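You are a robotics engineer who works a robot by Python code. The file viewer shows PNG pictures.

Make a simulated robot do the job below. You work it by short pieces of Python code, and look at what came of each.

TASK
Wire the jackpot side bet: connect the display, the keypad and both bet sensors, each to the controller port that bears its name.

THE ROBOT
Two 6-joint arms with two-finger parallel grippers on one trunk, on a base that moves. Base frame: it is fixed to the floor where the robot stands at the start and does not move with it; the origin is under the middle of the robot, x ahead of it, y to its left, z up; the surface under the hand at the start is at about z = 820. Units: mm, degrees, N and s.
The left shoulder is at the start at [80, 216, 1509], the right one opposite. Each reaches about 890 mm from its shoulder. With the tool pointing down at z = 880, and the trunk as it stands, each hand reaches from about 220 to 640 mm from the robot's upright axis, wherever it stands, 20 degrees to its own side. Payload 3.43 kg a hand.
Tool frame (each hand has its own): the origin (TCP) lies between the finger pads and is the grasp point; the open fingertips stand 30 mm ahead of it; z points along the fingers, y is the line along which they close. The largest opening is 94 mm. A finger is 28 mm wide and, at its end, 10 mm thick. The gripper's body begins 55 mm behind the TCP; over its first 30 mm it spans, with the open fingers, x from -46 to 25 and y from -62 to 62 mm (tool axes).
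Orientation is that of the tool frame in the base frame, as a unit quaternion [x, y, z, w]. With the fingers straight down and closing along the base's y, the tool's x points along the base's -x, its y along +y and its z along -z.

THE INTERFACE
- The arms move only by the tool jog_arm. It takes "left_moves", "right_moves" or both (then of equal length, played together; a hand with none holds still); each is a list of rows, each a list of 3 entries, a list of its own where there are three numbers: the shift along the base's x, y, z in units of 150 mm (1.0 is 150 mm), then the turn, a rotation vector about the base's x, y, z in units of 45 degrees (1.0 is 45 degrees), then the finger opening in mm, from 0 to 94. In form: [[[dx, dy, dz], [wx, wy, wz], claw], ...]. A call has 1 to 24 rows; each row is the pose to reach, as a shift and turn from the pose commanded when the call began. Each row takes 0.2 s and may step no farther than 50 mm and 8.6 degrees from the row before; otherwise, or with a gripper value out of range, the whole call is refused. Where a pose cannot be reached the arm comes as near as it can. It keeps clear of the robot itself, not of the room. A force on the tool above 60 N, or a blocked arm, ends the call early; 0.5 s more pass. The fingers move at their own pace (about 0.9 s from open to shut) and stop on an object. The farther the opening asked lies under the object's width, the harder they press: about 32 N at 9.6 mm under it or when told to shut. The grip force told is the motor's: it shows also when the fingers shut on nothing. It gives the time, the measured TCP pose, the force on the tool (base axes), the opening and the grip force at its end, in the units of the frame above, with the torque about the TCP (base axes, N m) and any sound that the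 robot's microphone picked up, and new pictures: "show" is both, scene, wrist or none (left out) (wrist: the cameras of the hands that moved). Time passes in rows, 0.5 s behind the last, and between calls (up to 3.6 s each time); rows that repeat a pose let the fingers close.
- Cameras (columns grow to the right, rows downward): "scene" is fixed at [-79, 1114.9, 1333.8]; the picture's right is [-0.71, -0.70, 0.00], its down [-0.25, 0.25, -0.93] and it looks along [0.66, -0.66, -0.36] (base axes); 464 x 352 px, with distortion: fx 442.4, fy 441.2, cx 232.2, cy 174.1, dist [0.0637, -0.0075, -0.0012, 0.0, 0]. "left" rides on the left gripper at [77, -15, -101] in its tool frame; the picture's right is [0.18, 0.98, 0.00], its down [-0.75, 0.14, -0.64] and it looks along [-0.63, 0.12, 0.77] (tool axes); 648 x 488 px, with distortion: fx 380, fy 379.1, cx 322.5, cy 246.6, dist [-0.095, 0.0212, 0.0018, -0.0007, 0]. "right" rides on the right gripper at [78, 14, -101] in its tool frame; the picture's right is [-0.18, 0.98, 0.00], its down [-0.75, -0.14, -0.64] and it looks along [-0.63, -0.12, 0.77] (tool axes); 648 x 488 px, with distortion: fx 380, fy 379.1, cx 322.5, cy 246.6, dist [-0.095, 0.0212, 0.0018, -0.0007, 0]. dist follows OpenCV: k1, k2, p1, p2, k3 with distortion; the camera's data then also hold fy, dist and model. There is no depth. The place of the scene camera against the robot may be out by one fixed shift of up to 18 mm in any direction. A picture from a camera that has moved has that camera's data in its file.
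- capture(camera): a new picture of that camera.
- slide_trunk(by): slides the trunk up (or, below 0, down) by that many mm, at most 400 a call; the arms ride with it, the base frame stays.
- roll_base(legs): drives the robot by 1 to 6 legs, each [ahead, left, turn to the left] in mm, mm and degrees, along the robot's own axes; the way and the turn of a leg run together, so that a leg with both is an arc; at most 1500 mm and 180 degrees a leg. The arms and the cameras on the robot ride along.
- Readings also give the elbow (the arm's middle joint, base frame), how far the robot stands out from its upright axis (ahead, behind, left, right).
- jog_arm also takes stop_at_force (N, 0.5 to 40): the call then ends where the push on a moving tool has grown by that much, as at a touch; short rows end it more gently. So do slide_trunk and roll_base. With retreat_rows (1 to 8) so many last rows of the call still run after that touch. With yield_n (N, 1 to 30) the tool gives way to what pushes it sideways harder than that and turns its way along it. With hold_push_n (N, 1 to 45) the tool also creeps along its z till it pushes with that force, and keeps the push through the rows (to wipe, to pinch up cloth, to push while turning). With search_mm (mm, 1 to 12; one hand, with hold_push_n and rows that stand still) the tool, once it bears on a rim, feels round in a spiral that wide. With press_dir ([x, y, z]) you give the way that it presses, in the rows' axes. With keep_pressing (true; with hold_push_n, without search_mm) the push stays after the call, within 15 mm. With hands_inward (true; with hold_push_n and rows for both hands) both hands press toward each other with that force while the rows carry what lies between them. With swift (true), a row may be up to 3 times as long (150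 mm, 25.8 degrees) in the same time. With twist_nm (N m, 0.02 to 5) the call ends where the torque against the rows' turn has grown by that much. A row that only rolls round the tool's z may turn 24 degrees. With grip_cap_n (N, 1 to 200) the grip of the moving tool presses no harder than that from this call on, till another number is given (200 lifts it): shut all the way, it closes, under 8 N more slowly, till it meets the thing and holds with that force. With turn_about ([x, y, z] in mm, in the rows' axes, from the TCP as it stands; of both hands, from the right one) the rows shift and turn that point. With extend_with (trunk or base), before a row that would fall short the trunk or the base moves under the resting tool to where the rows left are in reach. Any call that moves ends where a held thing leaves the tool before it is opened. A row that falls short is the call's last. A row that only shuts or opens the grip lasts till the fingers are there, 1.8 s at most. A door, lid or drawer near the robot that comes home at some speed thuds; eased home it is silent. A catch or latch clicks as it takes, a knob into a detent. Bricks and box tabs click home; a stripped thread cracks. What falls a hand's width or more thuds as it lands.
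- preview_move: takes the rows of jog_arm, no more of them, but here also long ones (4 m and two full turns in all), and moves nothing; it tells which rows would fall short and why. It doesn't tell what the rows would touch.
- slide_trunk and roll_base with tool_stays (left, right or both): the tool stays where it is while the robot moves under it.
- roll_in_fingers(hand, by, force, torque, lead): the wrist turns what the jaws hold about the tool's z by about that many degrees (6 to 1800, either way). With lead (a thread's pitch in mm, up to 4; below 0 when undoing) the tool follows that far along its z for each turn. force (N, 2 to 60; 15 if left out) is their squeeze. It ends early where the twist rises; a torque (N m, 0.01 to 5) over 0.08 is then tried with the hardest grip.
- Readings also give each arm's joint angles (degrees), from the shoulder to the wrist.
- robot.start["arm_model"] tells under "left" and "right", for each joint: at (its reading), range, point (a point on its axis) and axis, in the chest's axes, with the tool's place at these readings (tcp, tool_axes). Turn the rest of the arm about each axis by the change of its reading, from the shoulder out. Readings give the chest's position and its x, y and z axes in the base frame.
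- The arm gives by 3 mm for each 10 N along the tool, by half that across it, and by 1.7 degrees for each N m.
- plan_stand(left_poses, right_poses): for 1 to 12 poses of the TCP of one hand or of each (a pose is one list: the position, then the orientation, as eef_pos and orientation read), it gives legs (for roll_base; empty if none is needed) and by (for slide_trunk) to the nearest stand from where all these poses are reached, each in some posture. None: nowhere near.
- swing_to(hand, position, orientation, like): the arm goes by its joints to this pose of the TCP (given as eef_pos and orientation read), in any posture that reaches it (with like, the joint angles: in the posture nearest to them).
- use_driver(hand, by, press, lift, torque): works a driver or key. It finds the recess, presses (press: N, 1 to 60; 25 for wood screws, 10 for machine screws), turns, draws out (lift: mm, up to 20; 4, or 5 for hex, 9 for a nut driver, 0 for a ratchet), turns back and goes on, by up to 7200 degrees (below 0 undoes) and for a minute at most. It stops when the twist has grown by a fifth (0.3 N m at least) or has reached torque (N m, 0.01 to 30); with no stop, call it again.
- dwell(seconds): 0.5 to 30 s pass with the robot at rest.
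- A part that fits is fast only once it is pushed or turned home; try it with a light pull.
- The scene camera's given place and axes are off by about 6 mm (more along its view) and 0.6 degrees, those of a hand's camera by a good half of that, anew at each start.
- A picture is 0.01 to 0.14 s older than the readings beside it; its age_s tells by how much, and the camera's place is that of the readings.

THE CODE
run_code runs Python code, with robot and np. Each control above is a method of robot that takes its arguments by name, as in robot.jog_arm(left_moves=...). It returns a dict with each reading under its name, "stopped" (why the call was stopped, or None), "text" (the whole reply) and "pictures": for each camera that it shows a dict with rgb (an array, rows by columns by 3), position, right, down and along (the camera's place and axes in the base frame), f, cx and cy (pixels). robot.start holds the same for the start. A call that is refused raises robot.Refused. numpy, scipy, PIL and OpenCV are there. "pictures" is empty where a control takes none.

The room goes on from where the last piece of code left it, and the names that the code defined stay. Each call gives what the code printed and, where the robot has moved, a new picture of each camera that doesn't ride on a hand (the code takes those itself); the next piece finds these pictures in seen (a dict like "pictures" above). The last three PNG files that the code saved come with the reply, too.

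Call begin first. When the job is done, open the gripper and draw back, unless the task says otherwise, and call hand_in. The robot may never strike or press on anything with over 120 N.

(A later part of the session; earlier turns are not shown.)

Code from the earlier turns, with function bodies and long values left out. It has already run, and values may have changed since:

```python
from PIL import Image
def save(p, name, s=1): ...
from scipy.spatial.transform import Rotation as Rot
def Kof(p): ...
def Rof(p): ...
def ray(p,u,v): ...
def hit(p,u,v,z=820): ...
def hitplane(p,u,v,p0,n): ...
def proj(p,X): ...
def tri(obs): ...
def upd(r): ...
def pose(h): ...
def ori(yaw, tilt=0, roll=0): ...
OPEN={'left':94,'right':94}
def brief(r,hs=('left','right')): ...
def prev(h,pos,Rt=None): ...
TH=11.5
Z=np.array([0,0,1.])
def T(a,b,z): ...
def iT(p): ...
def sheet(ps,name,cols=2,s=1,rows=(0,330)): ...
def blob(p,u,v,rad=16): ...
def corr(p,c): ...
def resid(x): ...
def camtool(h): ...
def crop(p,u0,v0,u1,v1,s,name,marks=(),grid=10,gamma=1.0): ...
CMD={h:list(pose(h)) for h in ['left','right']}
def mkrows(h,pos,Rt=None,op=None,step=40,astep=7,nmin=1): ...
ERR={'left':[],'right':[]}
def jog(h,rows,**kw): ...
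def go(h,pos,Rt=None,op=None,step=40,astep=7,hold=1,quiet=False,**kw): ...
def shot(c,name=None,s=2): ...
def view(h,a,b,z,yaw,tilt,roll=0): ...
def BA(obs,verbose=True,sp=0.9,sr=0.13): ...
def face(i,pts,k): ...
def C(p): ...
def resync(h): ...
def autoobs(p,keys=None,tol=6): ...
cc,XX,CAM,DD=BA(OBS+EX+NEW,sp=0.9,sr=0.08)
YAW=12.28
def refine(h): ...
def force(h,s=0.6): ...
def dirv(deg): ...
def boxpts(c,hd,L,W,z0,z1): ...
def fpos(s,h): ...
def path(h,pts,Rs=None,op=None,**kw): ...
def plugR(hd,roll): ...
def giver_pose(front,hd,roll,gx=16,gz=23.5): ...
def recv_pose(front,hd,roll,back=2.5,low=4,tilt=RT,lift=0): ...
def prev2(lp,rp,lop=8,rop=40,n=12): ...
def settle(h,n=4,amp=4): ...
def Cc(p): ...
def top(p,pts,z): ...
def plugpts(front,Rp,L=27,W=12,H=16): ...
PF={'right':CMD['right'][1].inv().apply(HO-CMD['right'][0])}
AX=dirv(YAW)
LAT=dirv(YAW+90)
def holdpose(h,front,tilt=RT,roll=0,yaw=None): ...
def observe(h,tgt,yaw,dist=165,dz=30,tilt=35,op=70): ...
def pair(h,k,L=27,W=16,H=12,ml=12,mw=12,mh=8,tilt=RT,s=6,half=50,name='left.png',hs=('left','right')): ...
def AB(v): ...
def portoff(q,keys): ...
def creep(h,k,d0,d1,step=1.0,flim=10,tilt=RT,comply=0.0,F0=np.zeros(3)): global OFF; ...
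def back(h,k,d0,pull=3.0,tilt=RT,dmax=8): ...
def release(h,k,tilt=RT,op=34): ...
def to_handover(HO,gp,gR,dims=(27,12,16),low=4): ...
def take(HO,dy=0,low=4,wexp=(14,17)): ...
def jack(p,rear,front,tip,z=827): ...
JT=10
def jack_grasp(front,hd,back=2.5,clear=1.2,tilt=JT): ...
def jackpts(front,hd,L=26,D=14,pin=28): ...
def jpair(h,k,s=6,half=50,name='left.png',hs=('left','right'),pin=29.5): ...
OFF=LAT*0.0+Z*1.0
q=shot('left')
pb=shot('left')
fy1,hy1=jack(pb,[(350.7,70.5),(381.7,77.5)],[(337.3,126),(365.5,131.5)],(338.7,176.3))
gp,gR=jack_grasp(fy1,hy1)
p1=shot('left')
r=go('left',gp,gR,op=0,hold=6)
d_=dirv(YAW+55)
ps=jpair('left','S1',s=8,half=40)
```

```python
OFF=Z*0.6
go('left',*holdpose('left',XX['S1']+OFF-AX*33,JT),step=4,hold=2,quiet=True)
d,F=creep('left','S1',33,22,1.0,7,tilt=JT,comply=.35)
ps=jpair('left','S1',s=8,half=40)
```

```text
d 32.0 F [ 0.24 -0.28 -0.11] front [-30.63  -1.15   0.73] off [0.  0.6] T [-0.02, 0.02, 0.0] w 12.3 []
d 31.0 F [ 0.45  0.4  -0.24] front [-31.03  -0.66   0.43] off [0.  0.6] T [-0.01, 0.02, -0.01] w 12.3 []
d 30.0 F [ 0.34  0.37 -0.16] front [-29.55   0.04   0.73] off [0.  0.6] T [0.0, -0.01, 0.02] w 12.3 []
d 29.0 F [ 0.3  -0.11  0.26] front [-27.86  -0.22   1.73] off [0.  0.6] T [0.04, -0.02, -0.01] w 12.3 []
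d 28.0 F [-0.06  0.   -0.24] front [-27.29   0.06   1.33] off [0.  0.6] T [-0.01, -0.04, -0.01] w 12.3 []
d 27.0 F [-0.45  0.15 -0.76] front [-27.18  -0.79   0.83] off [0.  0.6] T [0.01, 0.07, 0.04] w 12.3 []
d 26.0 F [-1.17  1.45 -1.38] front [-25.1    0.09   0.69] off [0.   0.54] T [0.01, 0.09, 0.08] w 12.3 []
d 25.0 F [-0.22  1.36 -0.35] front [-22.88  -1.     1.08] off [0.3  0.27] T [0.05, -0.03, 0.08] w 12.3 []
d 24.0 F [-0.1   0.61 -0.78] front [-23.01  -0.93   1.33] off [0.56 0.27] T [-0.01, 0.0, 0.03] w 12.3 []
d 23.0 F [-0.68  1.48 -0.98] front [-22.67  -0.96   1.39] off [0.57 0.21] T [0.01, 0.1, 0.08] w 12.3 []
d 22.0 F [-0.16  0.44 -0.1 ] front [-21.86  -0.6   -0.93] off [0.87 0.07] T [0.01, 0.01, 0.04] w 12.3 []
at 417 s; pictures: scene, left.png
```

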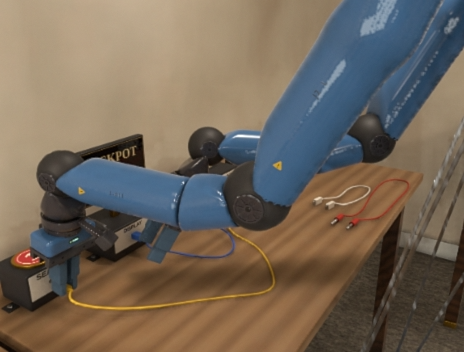

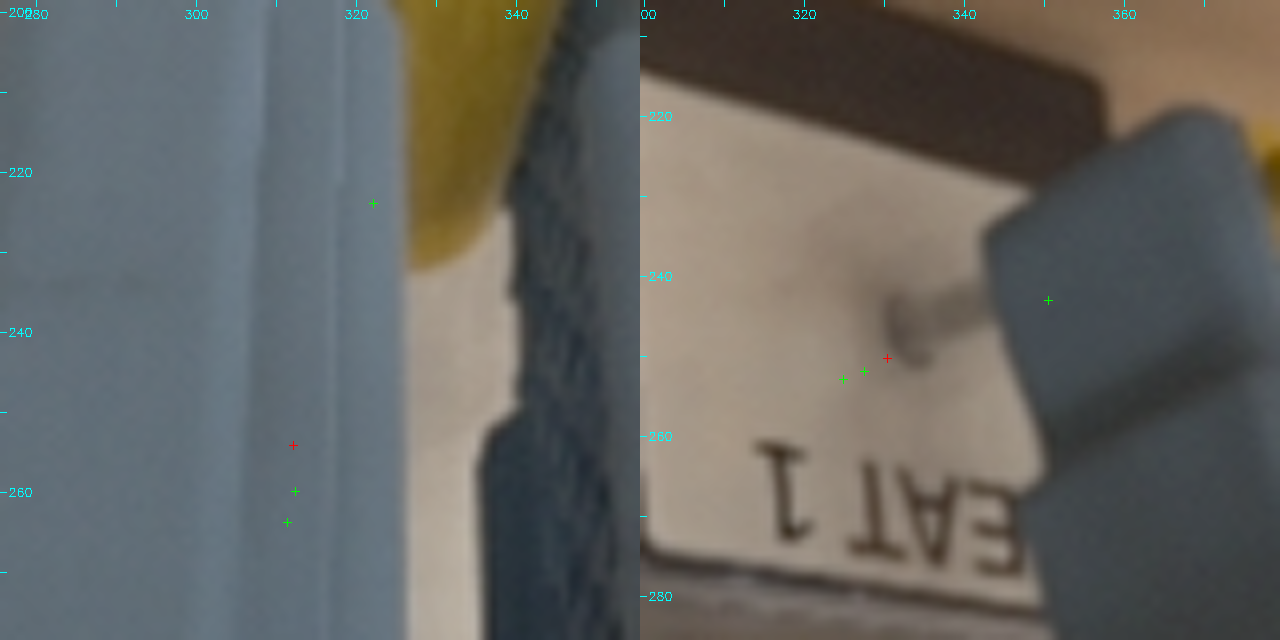

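```python
d,F=creep('left','S1',22,10,2.0,12,tilt=JT,comply=.3)
OFF0=OFF.copy()
d,F=creep('left','S1',d,-9,1.0,16,tilt=JT,comply=.15)
OFF=OFF0
go('left',*holdpose('left',XX['S1']+OFF+AX*1,JT),step=2,hold=1,quiet=True)
d,F=back('left','S1',-1,tilt=JT,dmax=4)
```

```text
d 20.0 F [-0.81  0.85  1.16] front [-19.62  -0.59   1.68] off [0.87 0.07] T [0.04, -0.02, 0.04] w 12.3 []
d 18.0 F [-1.79  1.04 -0.07] front [-19.33   0.26   0.89] off [0.95 0.24] T [0.02, 0.08, 0.04] w 12.3 []
d 16.0 F [-3.25  0.07 -0.24] front [-18.33   1.1    1.2 ] off [1.08 0.24] T [-0.05, 0.07, 0.01] w 12.3 []
d 14.0 F [-3.2  -0.36  0.03] front [-14.79   0.4    0.18] off [1.08 0.24] T [-0.04, 0.06, 0.0] w 12.3 []
d 12.0 F [-2.79  0.17  0.34] front [-13.1    0.18   1.19] off [1.08 0.24] T [-0.02, 0.03, 0.03] w 12.3 []
d 10.0 F [-3.89  0.16  0.94] front [-11.43  -0.64   0.38] off [1.08 0.24] T [0.0, 0.03, -0.01] w 12.3 []
d 9.0 F [-5.74  0.54  0.89] front [-11.64   0.11   0.45] off [1.08 0.34] T [0.0, 0.06, 0.03] w 12.3 []
d 8.0 F [-6.35  1.05  1.43] front [-11.5    0.16   0.51] off [1.08 0.39] T [0.02, 0.08, 0.06] w 12.3 []
d 7.0 F [-7.34  0.5   0.08] front [-10.57   0.15   1.01] off [1.15 0.51] T [-0.01, 0.22, 0.03] w 12.3 []
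d 6.0 F [-9.5   0.44 -0.06] front [-8.96 -0.2   0.07] off [1.15 0.51] T [-0.02, 0.23, 0.05] w 12.3 []
d 5.0 F [-9.77  0.75  1.96] front [-8.59 -0.18  0.01] off [1.15 0.51] T [-0.04, 0.13, 0.06] w 12.3 []
d 4.0 F [-11.57   0.09   2.16] front [-9.81  0.6   0.27] off [1.17 0.72] T [-0.04, 0.22, 0.06] w 12.3 []
d 3.0 F [-9.55  1.44 -0.06] front [-7.27  0.96  1.87] off [1.17 0.95] T [-0.03, 0.24, 0.09] w 12.3 []
d 2.0 F [-9.22  1.21 -0.02] front [-5.26  0.32  0.77] off [1.3  0.95] T [-0.04, 0.21, 0.05] w 12.3 []
d 1.0 F [-9.39  0.74 -0.67] front [-4.47  0.66  1.07] off [1.39 0.95] T [-0.03, 0.22, 0.04] w 12.3 []
d 0.0 F [-9.17  0.25 -0.8 ] front [-2.94  0.64  1.37] off [1.41 0.94] T [-0.05, 0.22, 0.03] w 12.3 []
d -1.0 F [-8.77  0.46 -0.71] front [-2.91  0.32  1.77] off [1.41 0.91] T [0.0, 0.18, 0.03] w 12.3 []
d -2.0 F [-9.16  0.34 -0.34] front [-1.56 -0.07  0.77] off [1.41 0.89] T [-0.04, 0.23, -0.01] w 12.3 []
d -3.0 F [-9.21  0.71  0.44] front [-0.93 -0.93  0.87] off [1.41 0.89] T [-0.03, 0.24, 0.0] w 12.3 ['heard: snap']
d -4.0 F [-8.91  0.39  0.13] front [ 0.07 -0.12  0.47] off [1.43 0.89] T [-0.03, 0.22, 0.02] w 12.3 []
d -5.0 F [-9.49  0.56 -0.26] front [2.4  1.21 0.47] off [1.43 0.89] T [-0.07, 0.23, 0.02] w 12.3 []
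d -6.0 F [-12.03  -0.42  -0.01] front [2.42 1.31 0.47] off [1.43 0.89] T [-0.03, 0.24, -0.03] w 12.3 []
d -7.0 F [-12.13  -0.03   0.54] front [2.37 1.22 0.43] off [1.43 0.89] T [-0.06, 0.23, 0.01] w 12.3 []
d -8.0 F [-15.26  -0.43   0.23] front [2.41 1.15 0.48] off [1.43 0.89] T [-0.05, 0.3, -0.03] w 12.3 []
d -9.0 F [-18.47   0.5    2.35] front [2.41 1.21 0.48] off [1.43 0.89] T [-0.07, 0.21, 0.0] w 12.3 []
back d 0.0 F [-1.38 -0.1   0.53] front [2.45 1.36 0.23] []
back d 1.0 F [ 1.19 -0.03  0.33] front [ 0.9  -0.44  0.87] []
back d 2.0 F [ 4.62 -0.04  0.27] front [ 0.83 -0.48  0.82] []
at 439 s; pictures: scene
```

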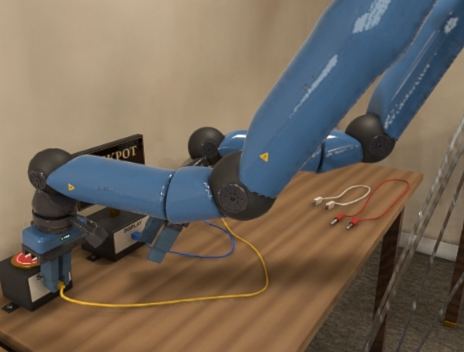

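```python
release('left','S1',JT,op=32)
q=shot('right'); crop(q,260,190,420,310,6,'left.png',gamma=.7)
go('right',CMD['right'][0]+[0,0,60],quiet=True)
go('right',T(640,150,990),ori(YAW,25),quiet=True)
go('left',T(640,540,990),ori(YAW,20),op=60,quiet=True)
r=upd(robot.roll_base(legs=[[0,-250,0]]))
r=upd(robot.dwell(seconds=1.5)); brief(r); print(iT(r['chest position']))
resync('left');resync('right'); settle('left'); settle('right')
go('left',T(600,120,960),ori(50,10),quiet=True)
go('left',T(565,25,895),ori(89,0),hold=3)
pb=shot('left'); crop(pb,130,0,530,300,3,'right.png')
```

```text
released 31.4 [-0.17, -0.14, 0.13]
[] None
left pos [570.0, 406.8, 991.1] yaw/tilt/roll 12.0 20.2 0.1 F [0.2, 0.1, -1.2] T [-0.01, 0.0, -0.01] w 59.6 gf 0.0 J [-3.6, -4.0, 0.0, 124.6, -1.7, -100.5, 4.0] elb [208.9, 357.4, 1053.2]
right pos [648.9, 25.6, 990.1] yaw/tilt/roll 12.0 25.2 0.1 F [0.0, -0.6, 0.3] T [-0.01, -0.02, 0.01] w 69.7 gf 0.1 J [-4.2, -6.2, 0.0, 125.3, -1.1, -94.0, 2.7] elb [277.7, -71.0, 1056.9]
base [159.9, 128.5, 10.9] chest [162.0, 126.9, 1417.8] stopped: None t 452.7
[ 184.05   92.05 1417.8 ]
refine left [-1.02  1.38 -0.4  -0.04 -0.03 -0.03] 5
refine right [0.22 0.8  0.1  0.03 0.08 0.12] 5
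left pos [548.6, 137.2, 895.8] yaw/tilt/roll 88.8 0.2 0.2 F [0.7, -0.2, 0.5] T [0.02, 0.04, 0.01] w 59.6 gf 0.1 J [-42.8, 9.2, 0.0, 93.8, 0.0, -103.2, 120.7] elb [279.9, 303.4, 1067.1]
base [159.9, 128.4, 10.9] chest [161.9, 127.2, 1417.8] stopped: None t 463.3
at 463 s; pictures: scene, left.png, right.png
```

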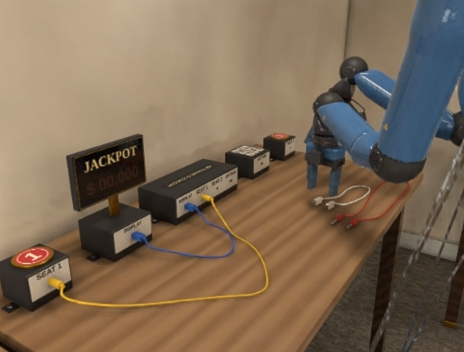

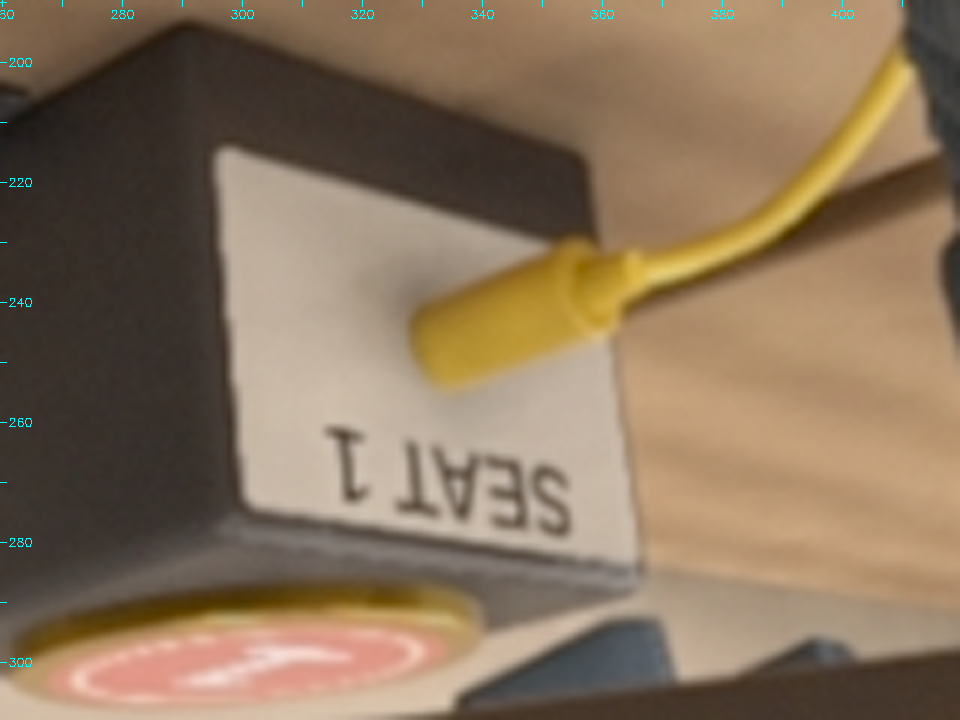

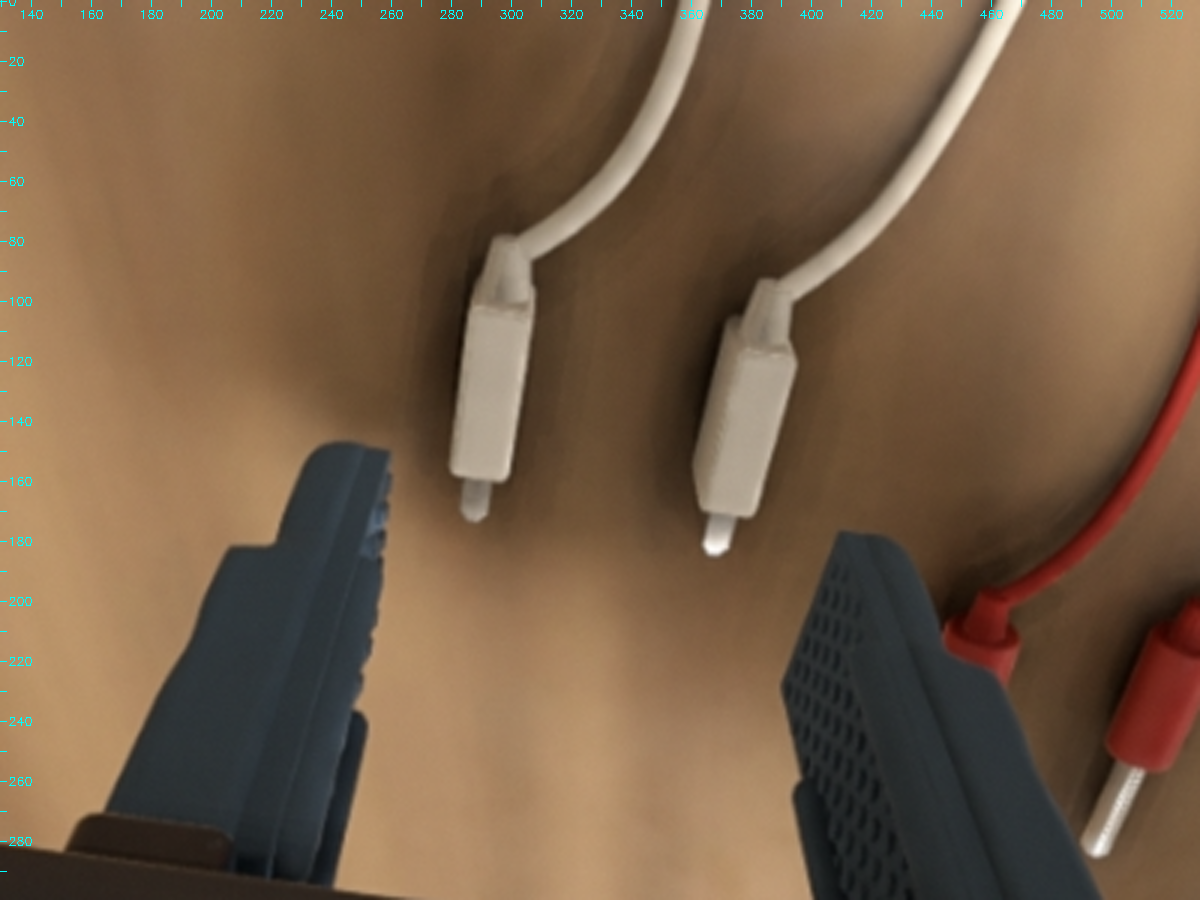

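```python
ff,hd=top(pb,[(286,101.5),(307.3,103.5),(279.5,157.5),(299,160)],835.0)
ffw1,hdw1=top(pb,[(373.5,115.5),(395,118.5),(362,170),(381,172.5)],835.0)
GX=15.3
front=np.array([ff[0],ff[1],827.5]); gp,gR=giver_pose(front,hd,0,GX)
print(gp)
go('left',gp+[0,0,20],gR,op=26,hold=2,quiet=True)
r=go('left',gp,gR,step=5,hold=3,stop_at_force=5)
p1=shot('left')
pts=boxpts(ff-dirv(hd)*14,hd,28,9.5,820,835)
crop(p1,260,60,420,260,5,'left.png',list(proj(Cc(p1),pts)),gamma=.7)
```

```text
front [584.05  24.21 835.  ] hd 90.13139709495829 len 27.756051228344823 wid 9.385966948049289 9.439059644508728
front [544.09  32.07 835.  ] hd 92.22920215522986 len 27.854992931120883 wid 9.933886889859298 9.587631749488665
[567.47 155.46 851.  ]
left pos [566.8, 155.5, 850.1] yaw/tilt/roll 90.3 -0.2 -0.1 F [0.3, 0.1, 0.6] T [-0.03, 0.01, 0.01] w 26.4 gf 0.0 J [-39.1, 9.8, 0.0, 84.8, 0.1, -94.6, 118.5] elb [283.9, 306.2, 1065.3]
base [159.9, 128.4, 10.8] chest [161.9, 127.0, 1417.8] stopped: None t 466.0
at 466 s; pictures: scene, left.png
```

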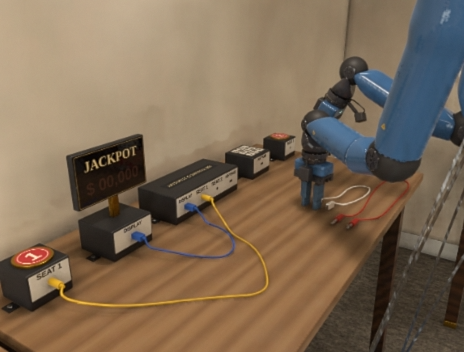

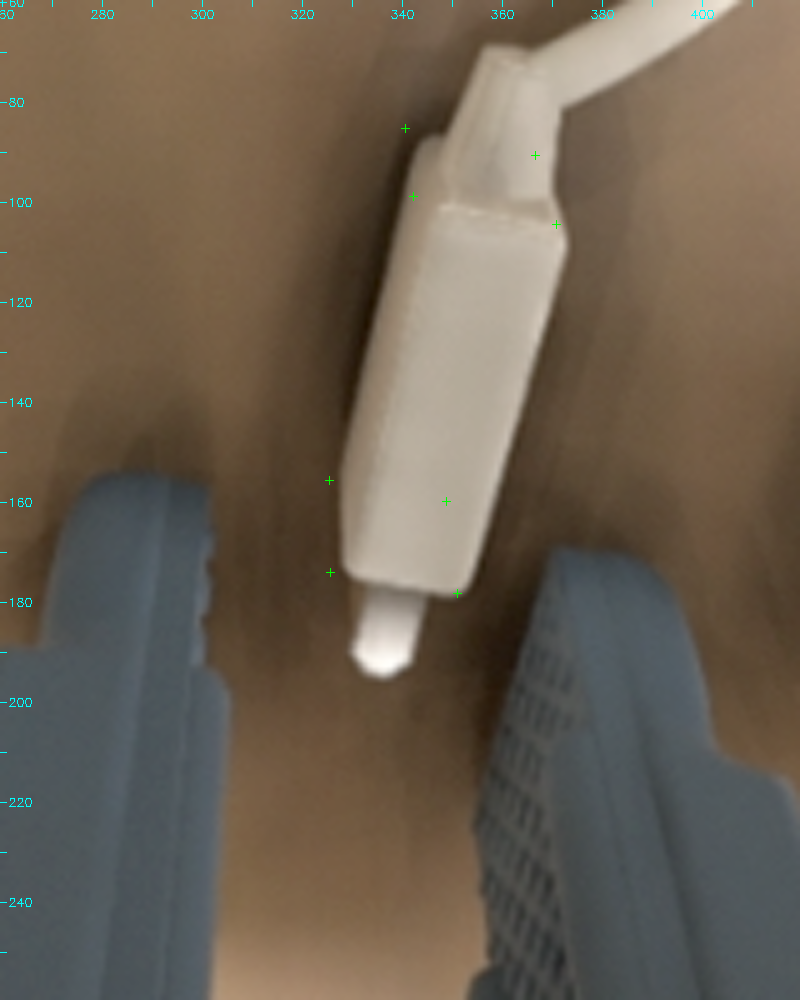

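```python
go('right',T(620,-250,980),ori(YAW,25,20),quiet=True)
go('left',gp+gR.apply([0,0.8,0]),gR,quiet=True)
r=go('left',None,None,op=0,hold=7)
p2=shot('left'); crop(p2,260,60,420,260,3,'right.png',gamma=.7)
assert 1.5<r['left_gripper_width']<6
HO=T(690,-10,895)
pl,pr=to_handover(HO,gp,gR,dims=(28,9.5,15),low=3.5)
```

```text
left pos [565.4, 155.9, 851.2] yaw/tilt/roll 90.3 -0.2 -0.1 F [-1.2, 0.5, 0.8] T [0.0, 0.0, 0.03] w 3.4 gf 32.0 J [-39.2, 9.7, 0.0, 84.9, 0.1, -94.5, 118.6] elb [283.9, 306.2, 1065.3]
base [159.9, 128.4, 10.8] chest [161.1, 127.1, 1418.0] stopped: None t 470.5
left pos [689.9, 149.0, 911.5] yaw/tilt/roll 12.3 -0.2 -45.1 F [0.2, 0.3, 0.2] T [-0.01, -0.02, 0.01] w 3.4 gf 32.1 J [-18.8, 17.9, 0.0, 73.8, 43.0, -77.3, 15.7] elb [342.7, 335.8, 1083.8]
base [159.9, 128.4, 10.8] chest [161.0, 127.6, 1418.0] stopped: None t 476.7
right pos [643.3, 93.9, 921.4] yaw/tilt/roll 12.1 29.8 45.1 F [-0.1, 0.1, 0.2] T [-0.04, -0.02, 0.03] w 35.6 gf 0.2 J [7.2, -10.6, 0.0, 105.9, 46.5, -69.9, -2.4] elb [249.0, -72.0, 1053.9]
base [159.9, 128.4, 10.8] chest [161.1, 127.1, 1418.0] stopped: None t 480.8
at 481 s; pictures: scene, right.png, left.png
```

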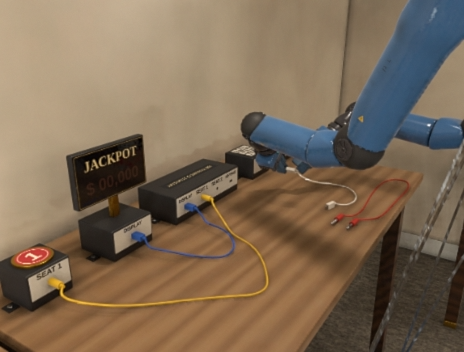

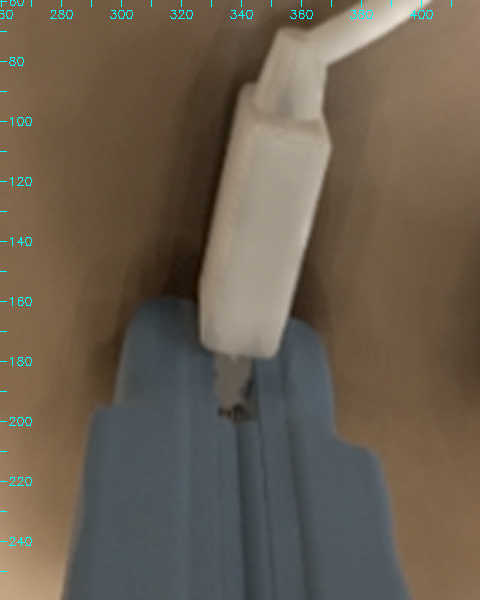

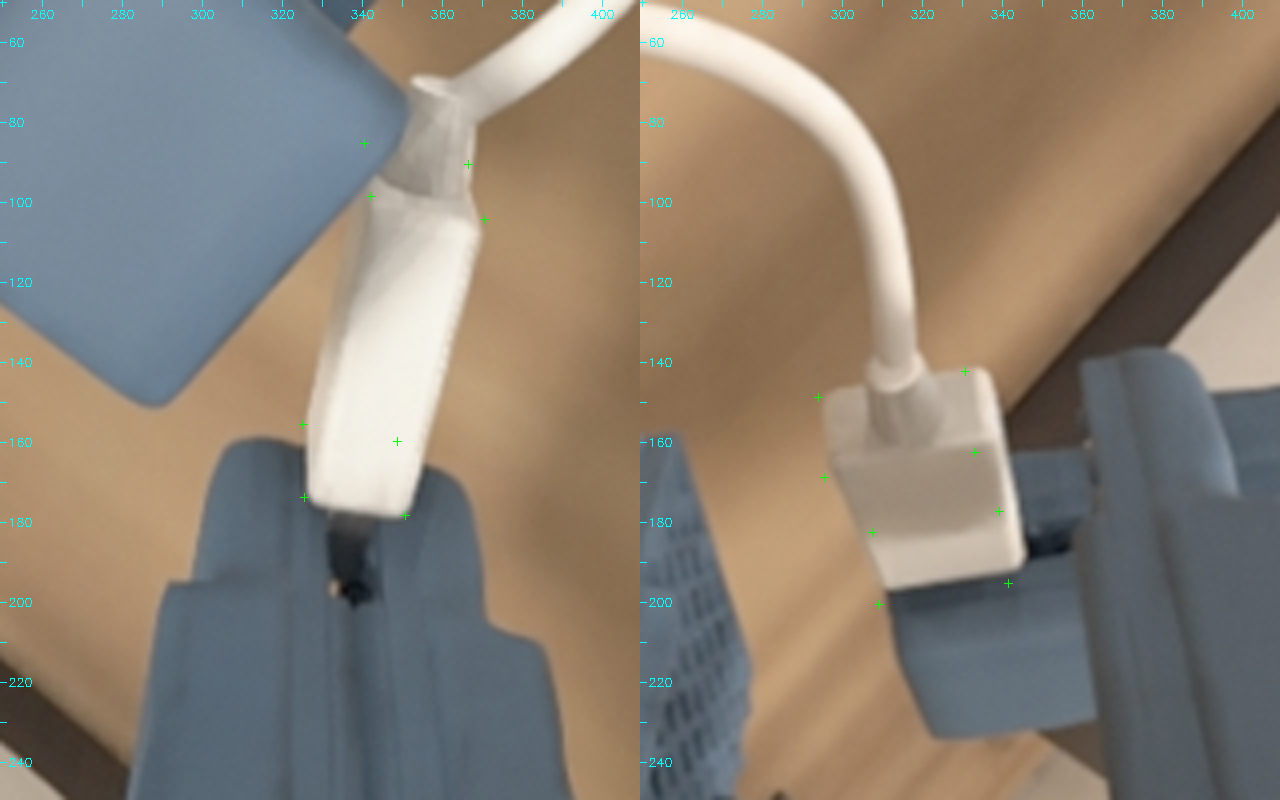

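```python
HO2=HO+plugR(YAW,45).apply([1.2,1.2,-0.8])
pl,pr=take(HO2,0,low=3.5,wexp=(13.5,17.5))
Image.fromarray(np.hstack([crop(q,250,50,410,250,4,None,list(proj(Cc(q),plugpts(HO2,plugR(YAW,-45),28,9.5,16))),gamma=.7) for q in (pl,pr)])).save('scene.png')
go('left',T(660,180,990),ori(TH-30,20),op=70,quiet=True)
go('right',*holdpose('right',HO),step=20,astep=6,quiet=True)
OFF=np.zeros(3)
go('right',*holdpose('right',XX['K']-AX*70+[0,0,15]),step=20,quiet=True)
go('right',*holdpose('right',XX['K']-AX*28),step=12,hold=2)
observe('left',XX['K']-AX*10,-58,dz=35)
upd(robot.dwell(seconds=.5))
WK=dict(L=28,W=16,H=9.5,ml=8,mw=12,mh=4.5)
ps=pair('right','K',**WK,s=8,half=40); sheet(ps,'right.png')
portoff(ps[0],['K'])
```

```text
right pos [652.4, 113.5, 906.5] yaw/tilt/roll 12.1 29.8 45.1 F [-0.1, 0.2, 0.4] T [0.02, 0.01, 0.02] w 15.5 gf 32.1 J [3.7, -8.8, 0.0, 101.5, 46.0, -65.6, -1.7] elb [263.9, -71.5, 1056.1]
base [159.9, 128.4, 10.8] chest [161.1, 127.1, 1418.0] stopped: None t 485.2
[0.32, -0.45, 0.24] [-0.32, 0.44, -0.03]
{'right': array([-17.92,   0.  ,  28.22]), 'left': array([-16.66,   0.  ,  29.31])}
right pos [772.5, 58.3, 877.6] yaw/tilt/roll 12.5 29.9 0.0 F [0.3, -0.1, 0.2] T [0.01, 0.01, 0.01] w 15.5 gf 32.2 J [-4.1, 7.9, 0.0, 87.0, -1.4, -65.0, 2.9] elb [361.3, -46.3, 1063.0]
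base [159.9, 128.4, 10.8] chest [161.2, 127.2, 1418.0] stopped: None t 495.7
left pos [702.6, 186.7, 896.2] yaw/tilt/roll -45.6 34.8 0.0 F [0.3, 0.2, 0.3] T [-0.01, 0.01, 0.02] w 69.5 gf 0.0 J [-22.2, 11.9, 0.0, 83.5, 20.5, -66.8, -37.6] elb [307.1, 328.9, 1071.3]
base [159.9, 128.4, 10.9] chest [161.4, 126.9, 1416.6] stopped: None t 498.1
left K pred [309.18 255.6 ] found [306.99 256.09] area 62.9375 offset [-0.   -2.86  0.06]
at 499 s; pictures: scene, scene.png, left.png, right.png
```

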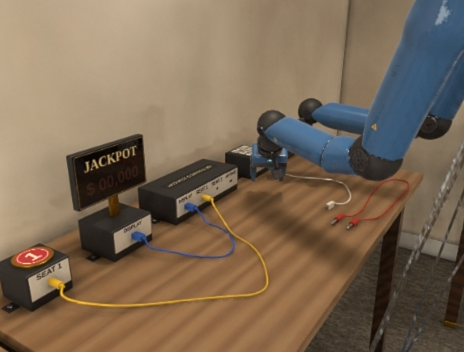

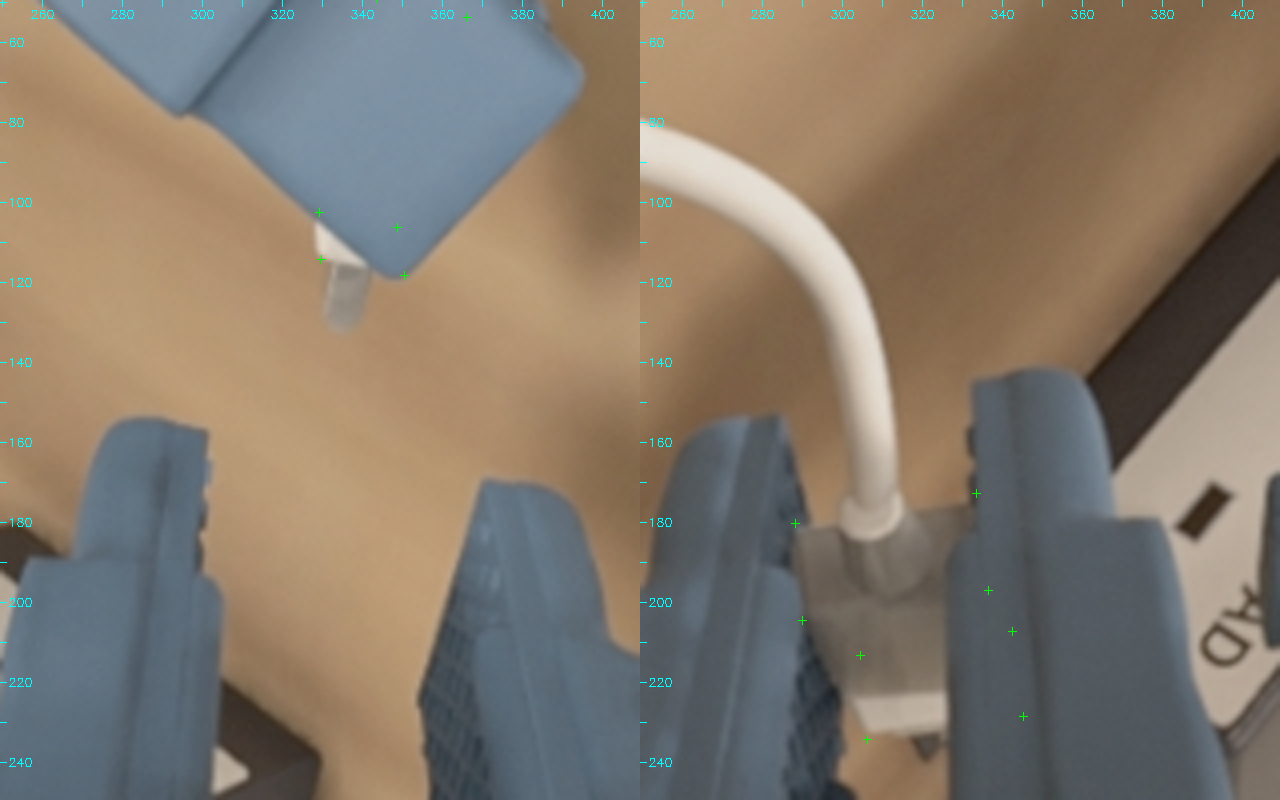

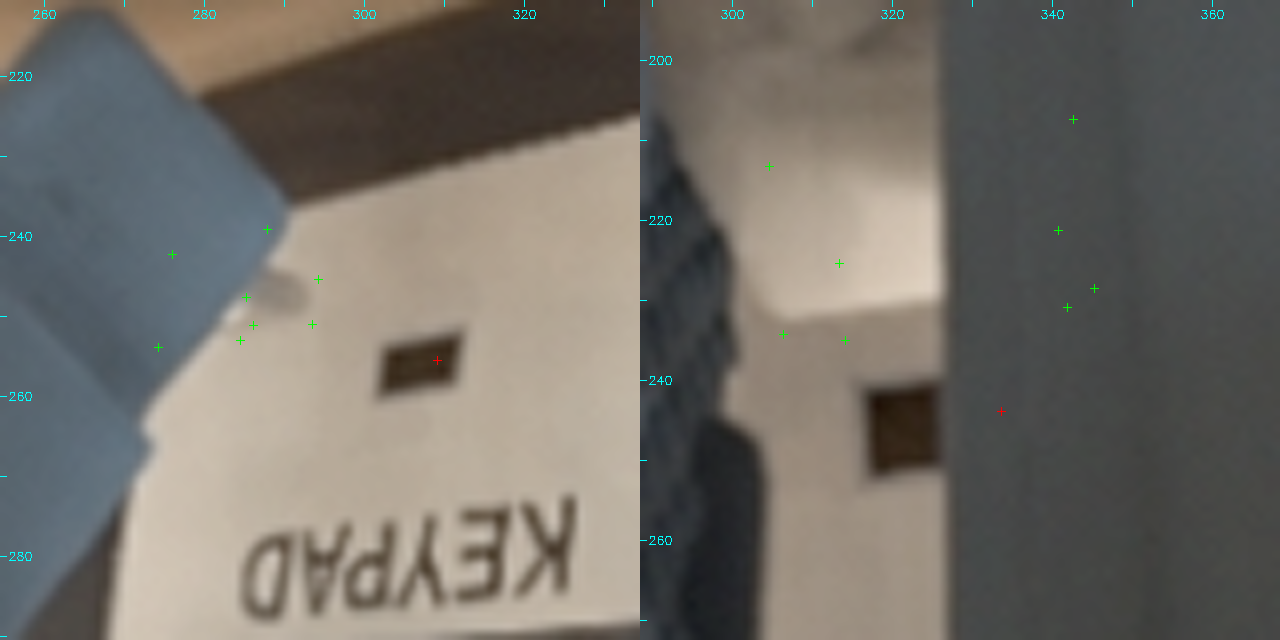

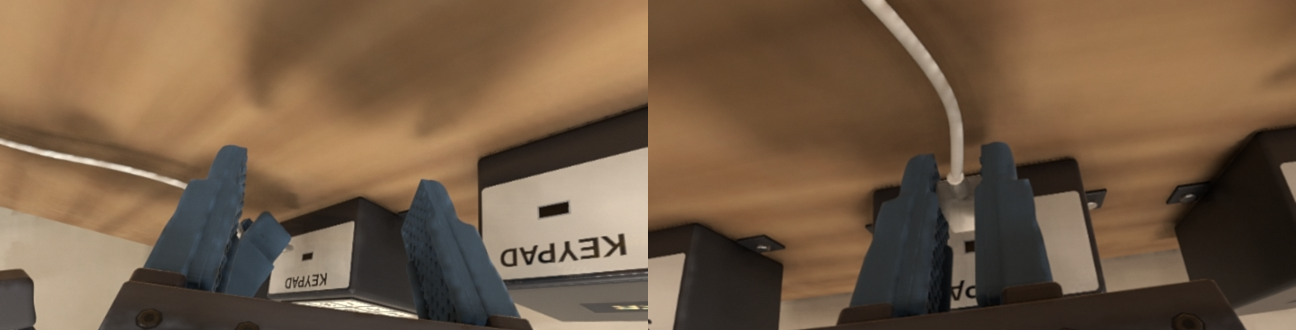

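```python
cq=Cc(ps[1])
e1=(AB(hitplane(cq,316,241.3,XX['K'],AX)-XX['K'])+AB(hitplane(cq,317.2,252.3,XX['K'],AX)-XX['K']))/2-[0,-6.4,0]
tp,tr=CMD['right']; fr=tp+tr.apply(PF['right'])
e2=AB(hitplane(cq,304.8,232.7,fr,AX)-fr)-[0,-8,4.1]
print(e1,e2,e1-e2)
e=e1-e2; OFF=LAT*(e[1]+0.3)+Z*(e[2]+0.55)/2
go('right',*holdpose('right',XX['K']+OFF-AX*12),step=5,hold=2,quiet=True)
d,F=creep('right','K',12,2,1.0,8,comply=.35)
ps=pair('right','K',**WK,s=8,half=40)
```

```text
[-0.   -1.94  0.21] [ 0.   -0.61 -0.16] [-0.   -1.33  0.36]
d 11.0 F [-0.56  0.29 -0.14] front [-12.4   -1.06   0.52] off [-1.03  0.46] T [-0.03, 0.0, -0.02] w 15.5 []
d 10.0 F [-0.06 -0.19  0.25] front [-11.25   0.94   0.82] off [-1.03  0.46] T [-0.01, 0.01, -0.02] w 15.5 []
d 9.0 F [-0.09 -0.21 -0.17] front [-8.65  0.17  1.12] off [-1.03  0.46] T [0.01, -0.02, 0.01] w 15.5 []
d 8.0 F [-1.28  0.67 -0.35] front [-8.93 -1.1  -0.08] off [-1.03  0.46] T [0.0, 0.03, 0.02] w 15.5 []
d 7.0 F [-1.12  0.52 -0.56] front [-8.89 -1.12 -0.05] off [-1.01  0.46] T [-0.02, 0.05, 0.0] w 15.5 []
d 6.0 F [-3.18  0.12 -1.9 ] front [-6.58 -0.45 -0.14] off [-1.01  0.46] T [-0.01, 0.08, 0.03] w 15.5 []
d 5.0 F [-4.78  0.11 -0.34] front [-6.06 -0.3  -0.31] off [-1.01  0.  ] T [-0.02, 0.02, 0.04] w 15.5 []
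d 4.0 F [-5.34 -0.36  0.56] front [-7.07  0.74  1.19] off [-1.01  0.  ] T [-0.03, 0.06, -0.05] w 15.5 []
d 3.0 F [-6.63  0.51  0.38] front [-3.98 -0.66  1.25] off [-1.01  0.  ] T [-0.05, 0.09, 0.05] w 15.5 []
d 2.0 F [-7.39  0.29  0.79] front [-3.57 -0.64  1.25] off [-1.01  0.  ] T [-0.02, 0.09, 0.04] w 15.5 []
at 507 s; pictures: scene, left.png
```

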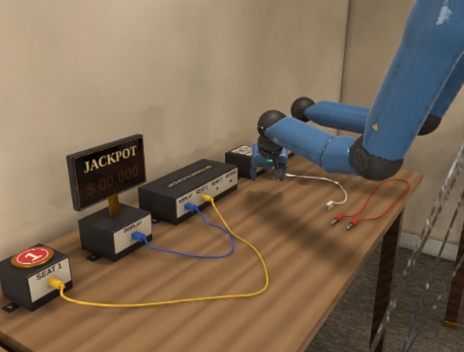

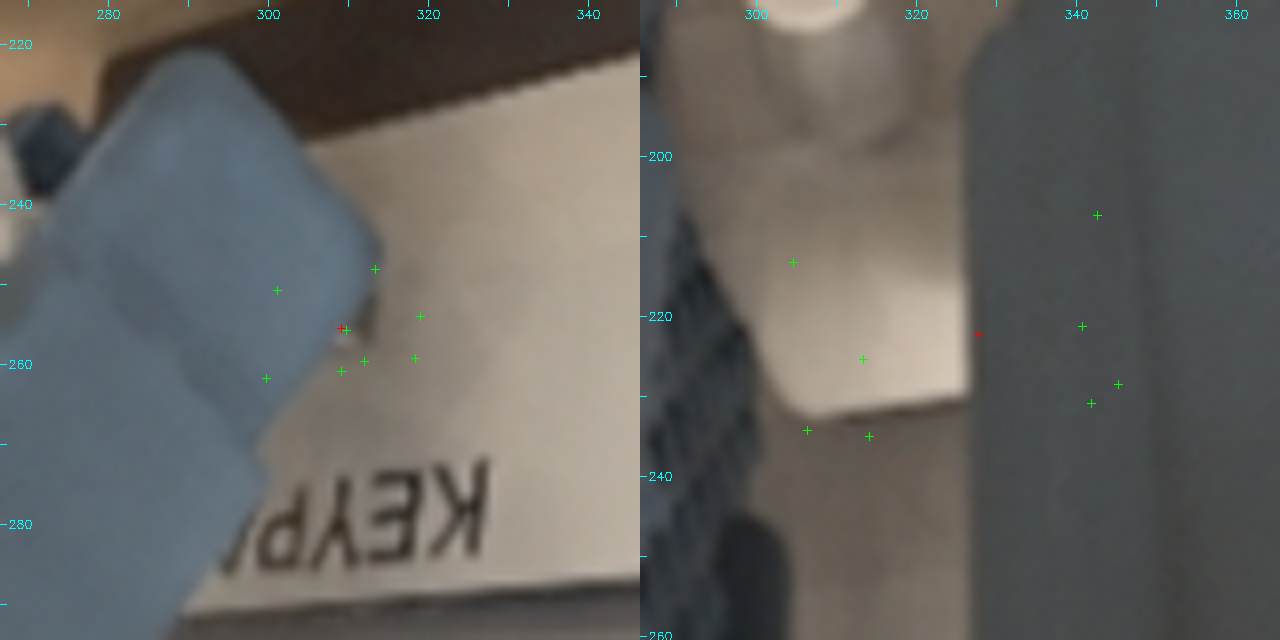

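```python
OFF0=OFF.copy()
d,F=creep('right','K',2,-9,1.0,16,comply=.15)
OFF=OFF0
go('right',*holdpose('right',XX['K']+OFF+AX*1),step=2,hold=1,quiet=True)
d,F=back('right','K',-1,dmax=4,pull=2.5)
```

```text
d 1.0 F [-8.54  0.41  0.51] front [-3.5  -0.71  1.29] off [-1.01  0.07] T [-0.01, 0.12, -0.02] w 15.5 []
d 0.0 F [-9.9   1.08  0.41] front [-4.05 -0.85  0.9 ] off [-1.01  0.07] T [0.03, 0.13, 0.09] w 15.5 []
d -1.0 F [-11.56   1.14   1.04] front [-3.87 -0.79  0.84] off [-0.94  0.07] T [0.0, 0.17, 0.03] w 15.5 []
d -2.0 F [-8.95  0.02  1.18] front [-1.62  0.33  0.69] off [-0.86  0.13] T [0.0, 0.13, -0.04] w 15.5 ['heard: snap']
d -3.0 F [-8.72  0.76  0.26] front [ 0.49 -0.29  0.69] off [-0.86  0.22] T [0.02, 0.11, 0.04] w 15.5 []
d -4.0 F [-10.33   0.91   0.87] front [ 0.58 -0.41  0.79] off [-0.83  0.22] T [-0.01, 0.13, 0.0] w 15.5 []
d -5.0 F [-11.48   1.22   0.95] front [ 0.58 -0.41  0.79] off [-0.79  0.26] T [-0.03, 0.13, -0.04] w 15.5 []
d -6.0 F [-12.81  -0.04   1.11] front [ 0.7  -0.33  0.79] off [-0.69  0.31] T [0.0, 0.1, -0.04] w 15.5 []
d -7.0 F [-15.54   0.17   1.88] front [ 0.63 -0.33  0.66] off [-0.69  0.39] T [-0.04, 0.14, -0.04] w 15.5 []
d -8.0 F [-15.46   0.34   1.85] front [ 0.63 -0.33  0.66] off [-0.69  0.58] T [-0.02, 0.14, -0.08] w 15.5 []
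resync right cmd was [805.85 -98.33 877.28] is [797.75 -98.12 877.6 ]
d -9.0 F [-18.35   1.23   2.34] front [ 0.7  -0.34  0.7 ] off [-0.69  0.77] T [0.0, 0.15, -0.02] w 15.5 []
back d 0.0 F [-17.57   2.81   1.68] front [ 0.69 -0.19  0.7 ] []
back d 1.0 F [-14.47   1.9    3.06] front [ 0.72 -0.34  0.65] []
back d 2.0 F [-13.84   2.19   2.1 ] front [ 0.75 -0.29  0.71] []
back d 3.0 F [-12.55   2.84   0.89] front [ 0.75 -0.29  0.71] []
back d 4.0 F [-12.02   1.15   2.21] front [ 0.69 -0.28  0.67] []
at 519 s; pictures: scene
```

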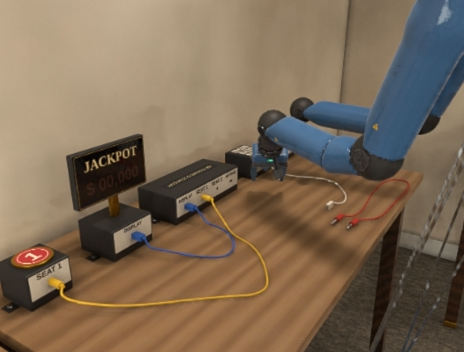

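```python
CMD['right'][0]=CMD['right'][0]+T(805.85-797.75,-98.33+98.12,877.28-877.6)
def jog(h,rows,**kw):
    r=upd(robot.jog_arm(**{h+'_moves':rows},**kw)); OPEN[h]=rows[-1][2]
    p0,r0=CMD[h]
    CMD[h]=[p0+np.array(rows[-1][0])*150, Rot.from_rotvec(np.array(rows[-1][1])*45,degrees=True)*r0]
    p,q=pose(h); loaded=np.linalg.norm(r[h+'_wrist_force'])>4
    if r['stopped'] or (np.linalg.norm(p-CMD[h][0])>8 and not loaded):
        print('resync',h,'cmd was',iT(CMD[h][0]),'is',iT(p)); CMD[h]=[p,q]; ERR[h]=[]
    elif not loaded: ERR[h].append(np.r_[p-CMD[h][0],(q*CMD[h][1].inv()).as_rotvec(degrees=True)])
    return r
ERR['right']=[]
d,F=back('right','K',-3,dmax=4,pull=2.5)
```

```text
back d -2.0 F [-5.83 -0.63  0.39] front [ 0.74 -0.23  0.74] []
back d -1.0 F [-3.55  0.43 -0.25] front [ 0.75 -0.42  0.69] []
back d 0.0 F [-2.18 -0.71 -0.06] front [ 0.75 -0.42  0.69] []
back d 1.0 F [ 1.64 -0.3   0.41] front [ 0.6   0.12 -0.39] []
back d 2.0 F [4.48 0.36 0.72] front [ 0.54  0.14 -0.32] []
at 522 s; pictures: scene
```

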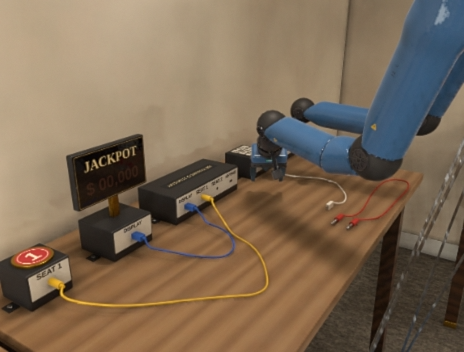

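```python
release('right','K')
q=shot('left'); crop(q,230,190,370,310,6,'left.png',gamma=.7)
go('right',T(700,-150,980),ori(YAW,25),quiet=True)
go('right',T(620,-250,980),ori(YAW,25,20),quiet=True)
go('left',CMD['left'][0]+[0,0,60],quiet=True)
go('left',T(600,80,960),ori(30,10),op=60,quiet=True)
go('left',T(548,30,895),ori(92,0),hold=3)
pb=shot('left'); crop(pb,180,30,480,260,4,'right.png')
```

```text
released 33.7 [0.23, 0.16, 0.02]
[] None
left pos [531.9, 139.1, 894.7] yaw/tilt/roll 92.1 -0.0 -0.2 F [1.0, -0.3, 0.1] T [-0.02, -0.01, -0.01] w 59.7 gf 0.0 J [-43.9, 6.4, 0.0, 97.0, 0.0, -103.3, 124.9] elb [263.7, 313.2, 1060.9]
base [159.9, 128.4, 10.8] chest [161.1, 126.2, 1418.4] stopped: None t 535.9
at 536 s; pictures: scene, left.png, right.png
```

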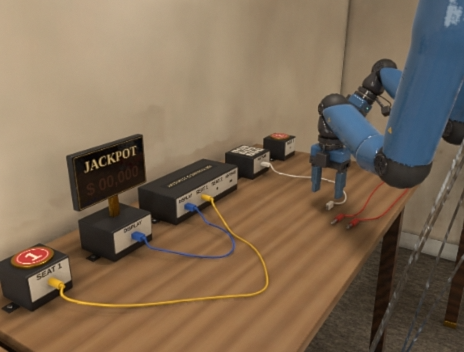

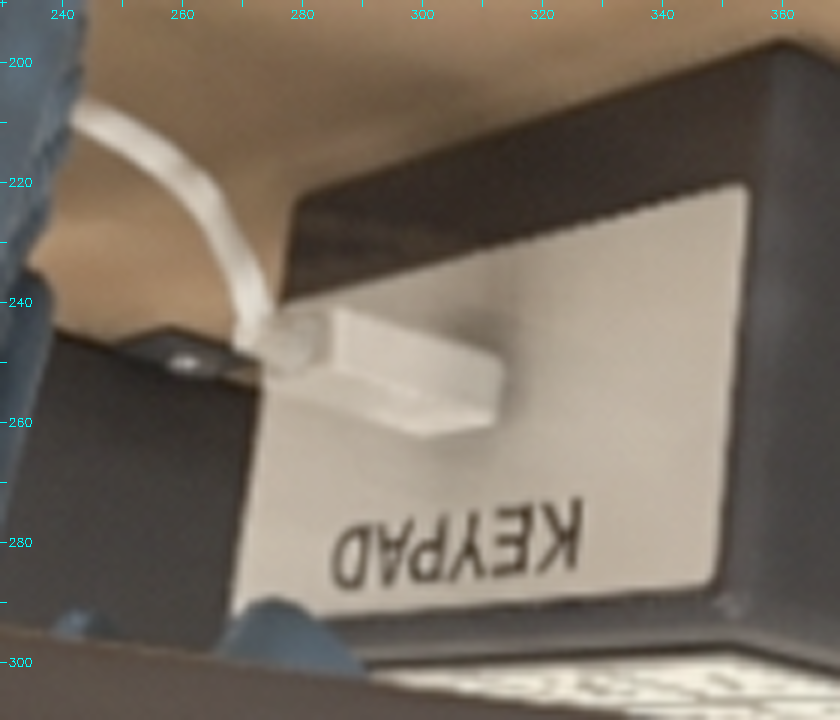

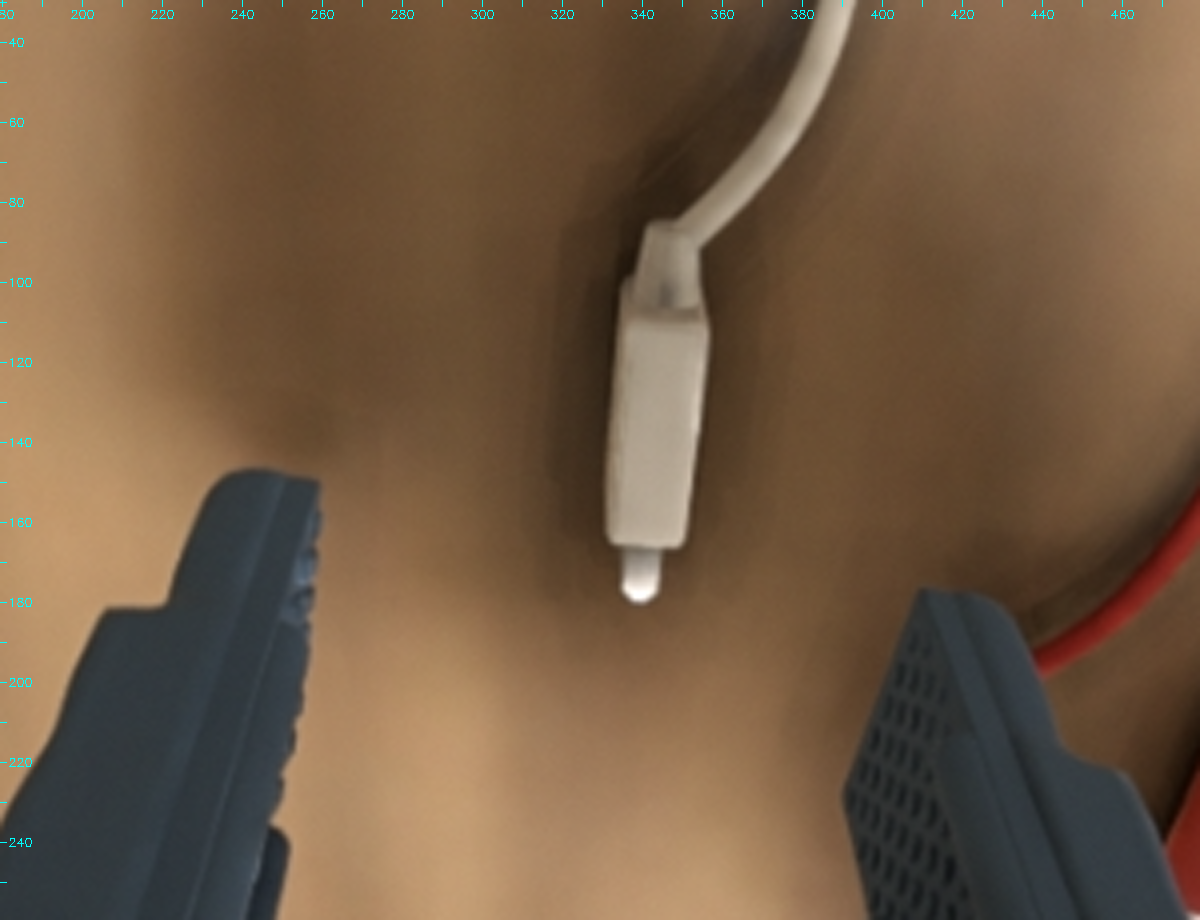

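```python
ff,hd=top(pb,[(335,109),(356.8,110.5),(331.3,165),(350.7,166.8)],835.3)
front=np.array([ff[0],ff[1],827.8]); gp,gR=giver_pose(front,hd,0,GX)
go('left',gp+[0,0,20],gR,op=26,hold=2,quiet=True)
r=go('left',gp,gR,step=5,hold=3,stop_at_force=5)
p1=shot('left')
pts=boxpts(ff-dirv(hd)*14,hd,28,9,820,835.5)
crop(p1,260,60,420,260,4,'left.png',list(proj(Cc(p1),pts)),gamma=.7)
```

```text
front [541.96  33.3  835.3 ] hd 99.95717994154819 len 27.92728814445486 wid 9.725624100137447 9.523593798736911
left pos [520.9, 156.0, 850.7] yaw/tilt/roll 99.8 -0.0 0.0 F [-0.4, 1.1, -0.6] T [-0.02, 0.03, 0.0] w 25.6 gf 0.1 J [-42.4, 3.4, 0.0, 92.9, 0.0, -96.3, 131.3] elb [249.5, 324.0, 1060.0]
base [159.9, 128.4, 10.8] chest [161.0, 126.2, 1418.4] stopped: None t 538.4
at 538 s; pictures: scene, left.png
```

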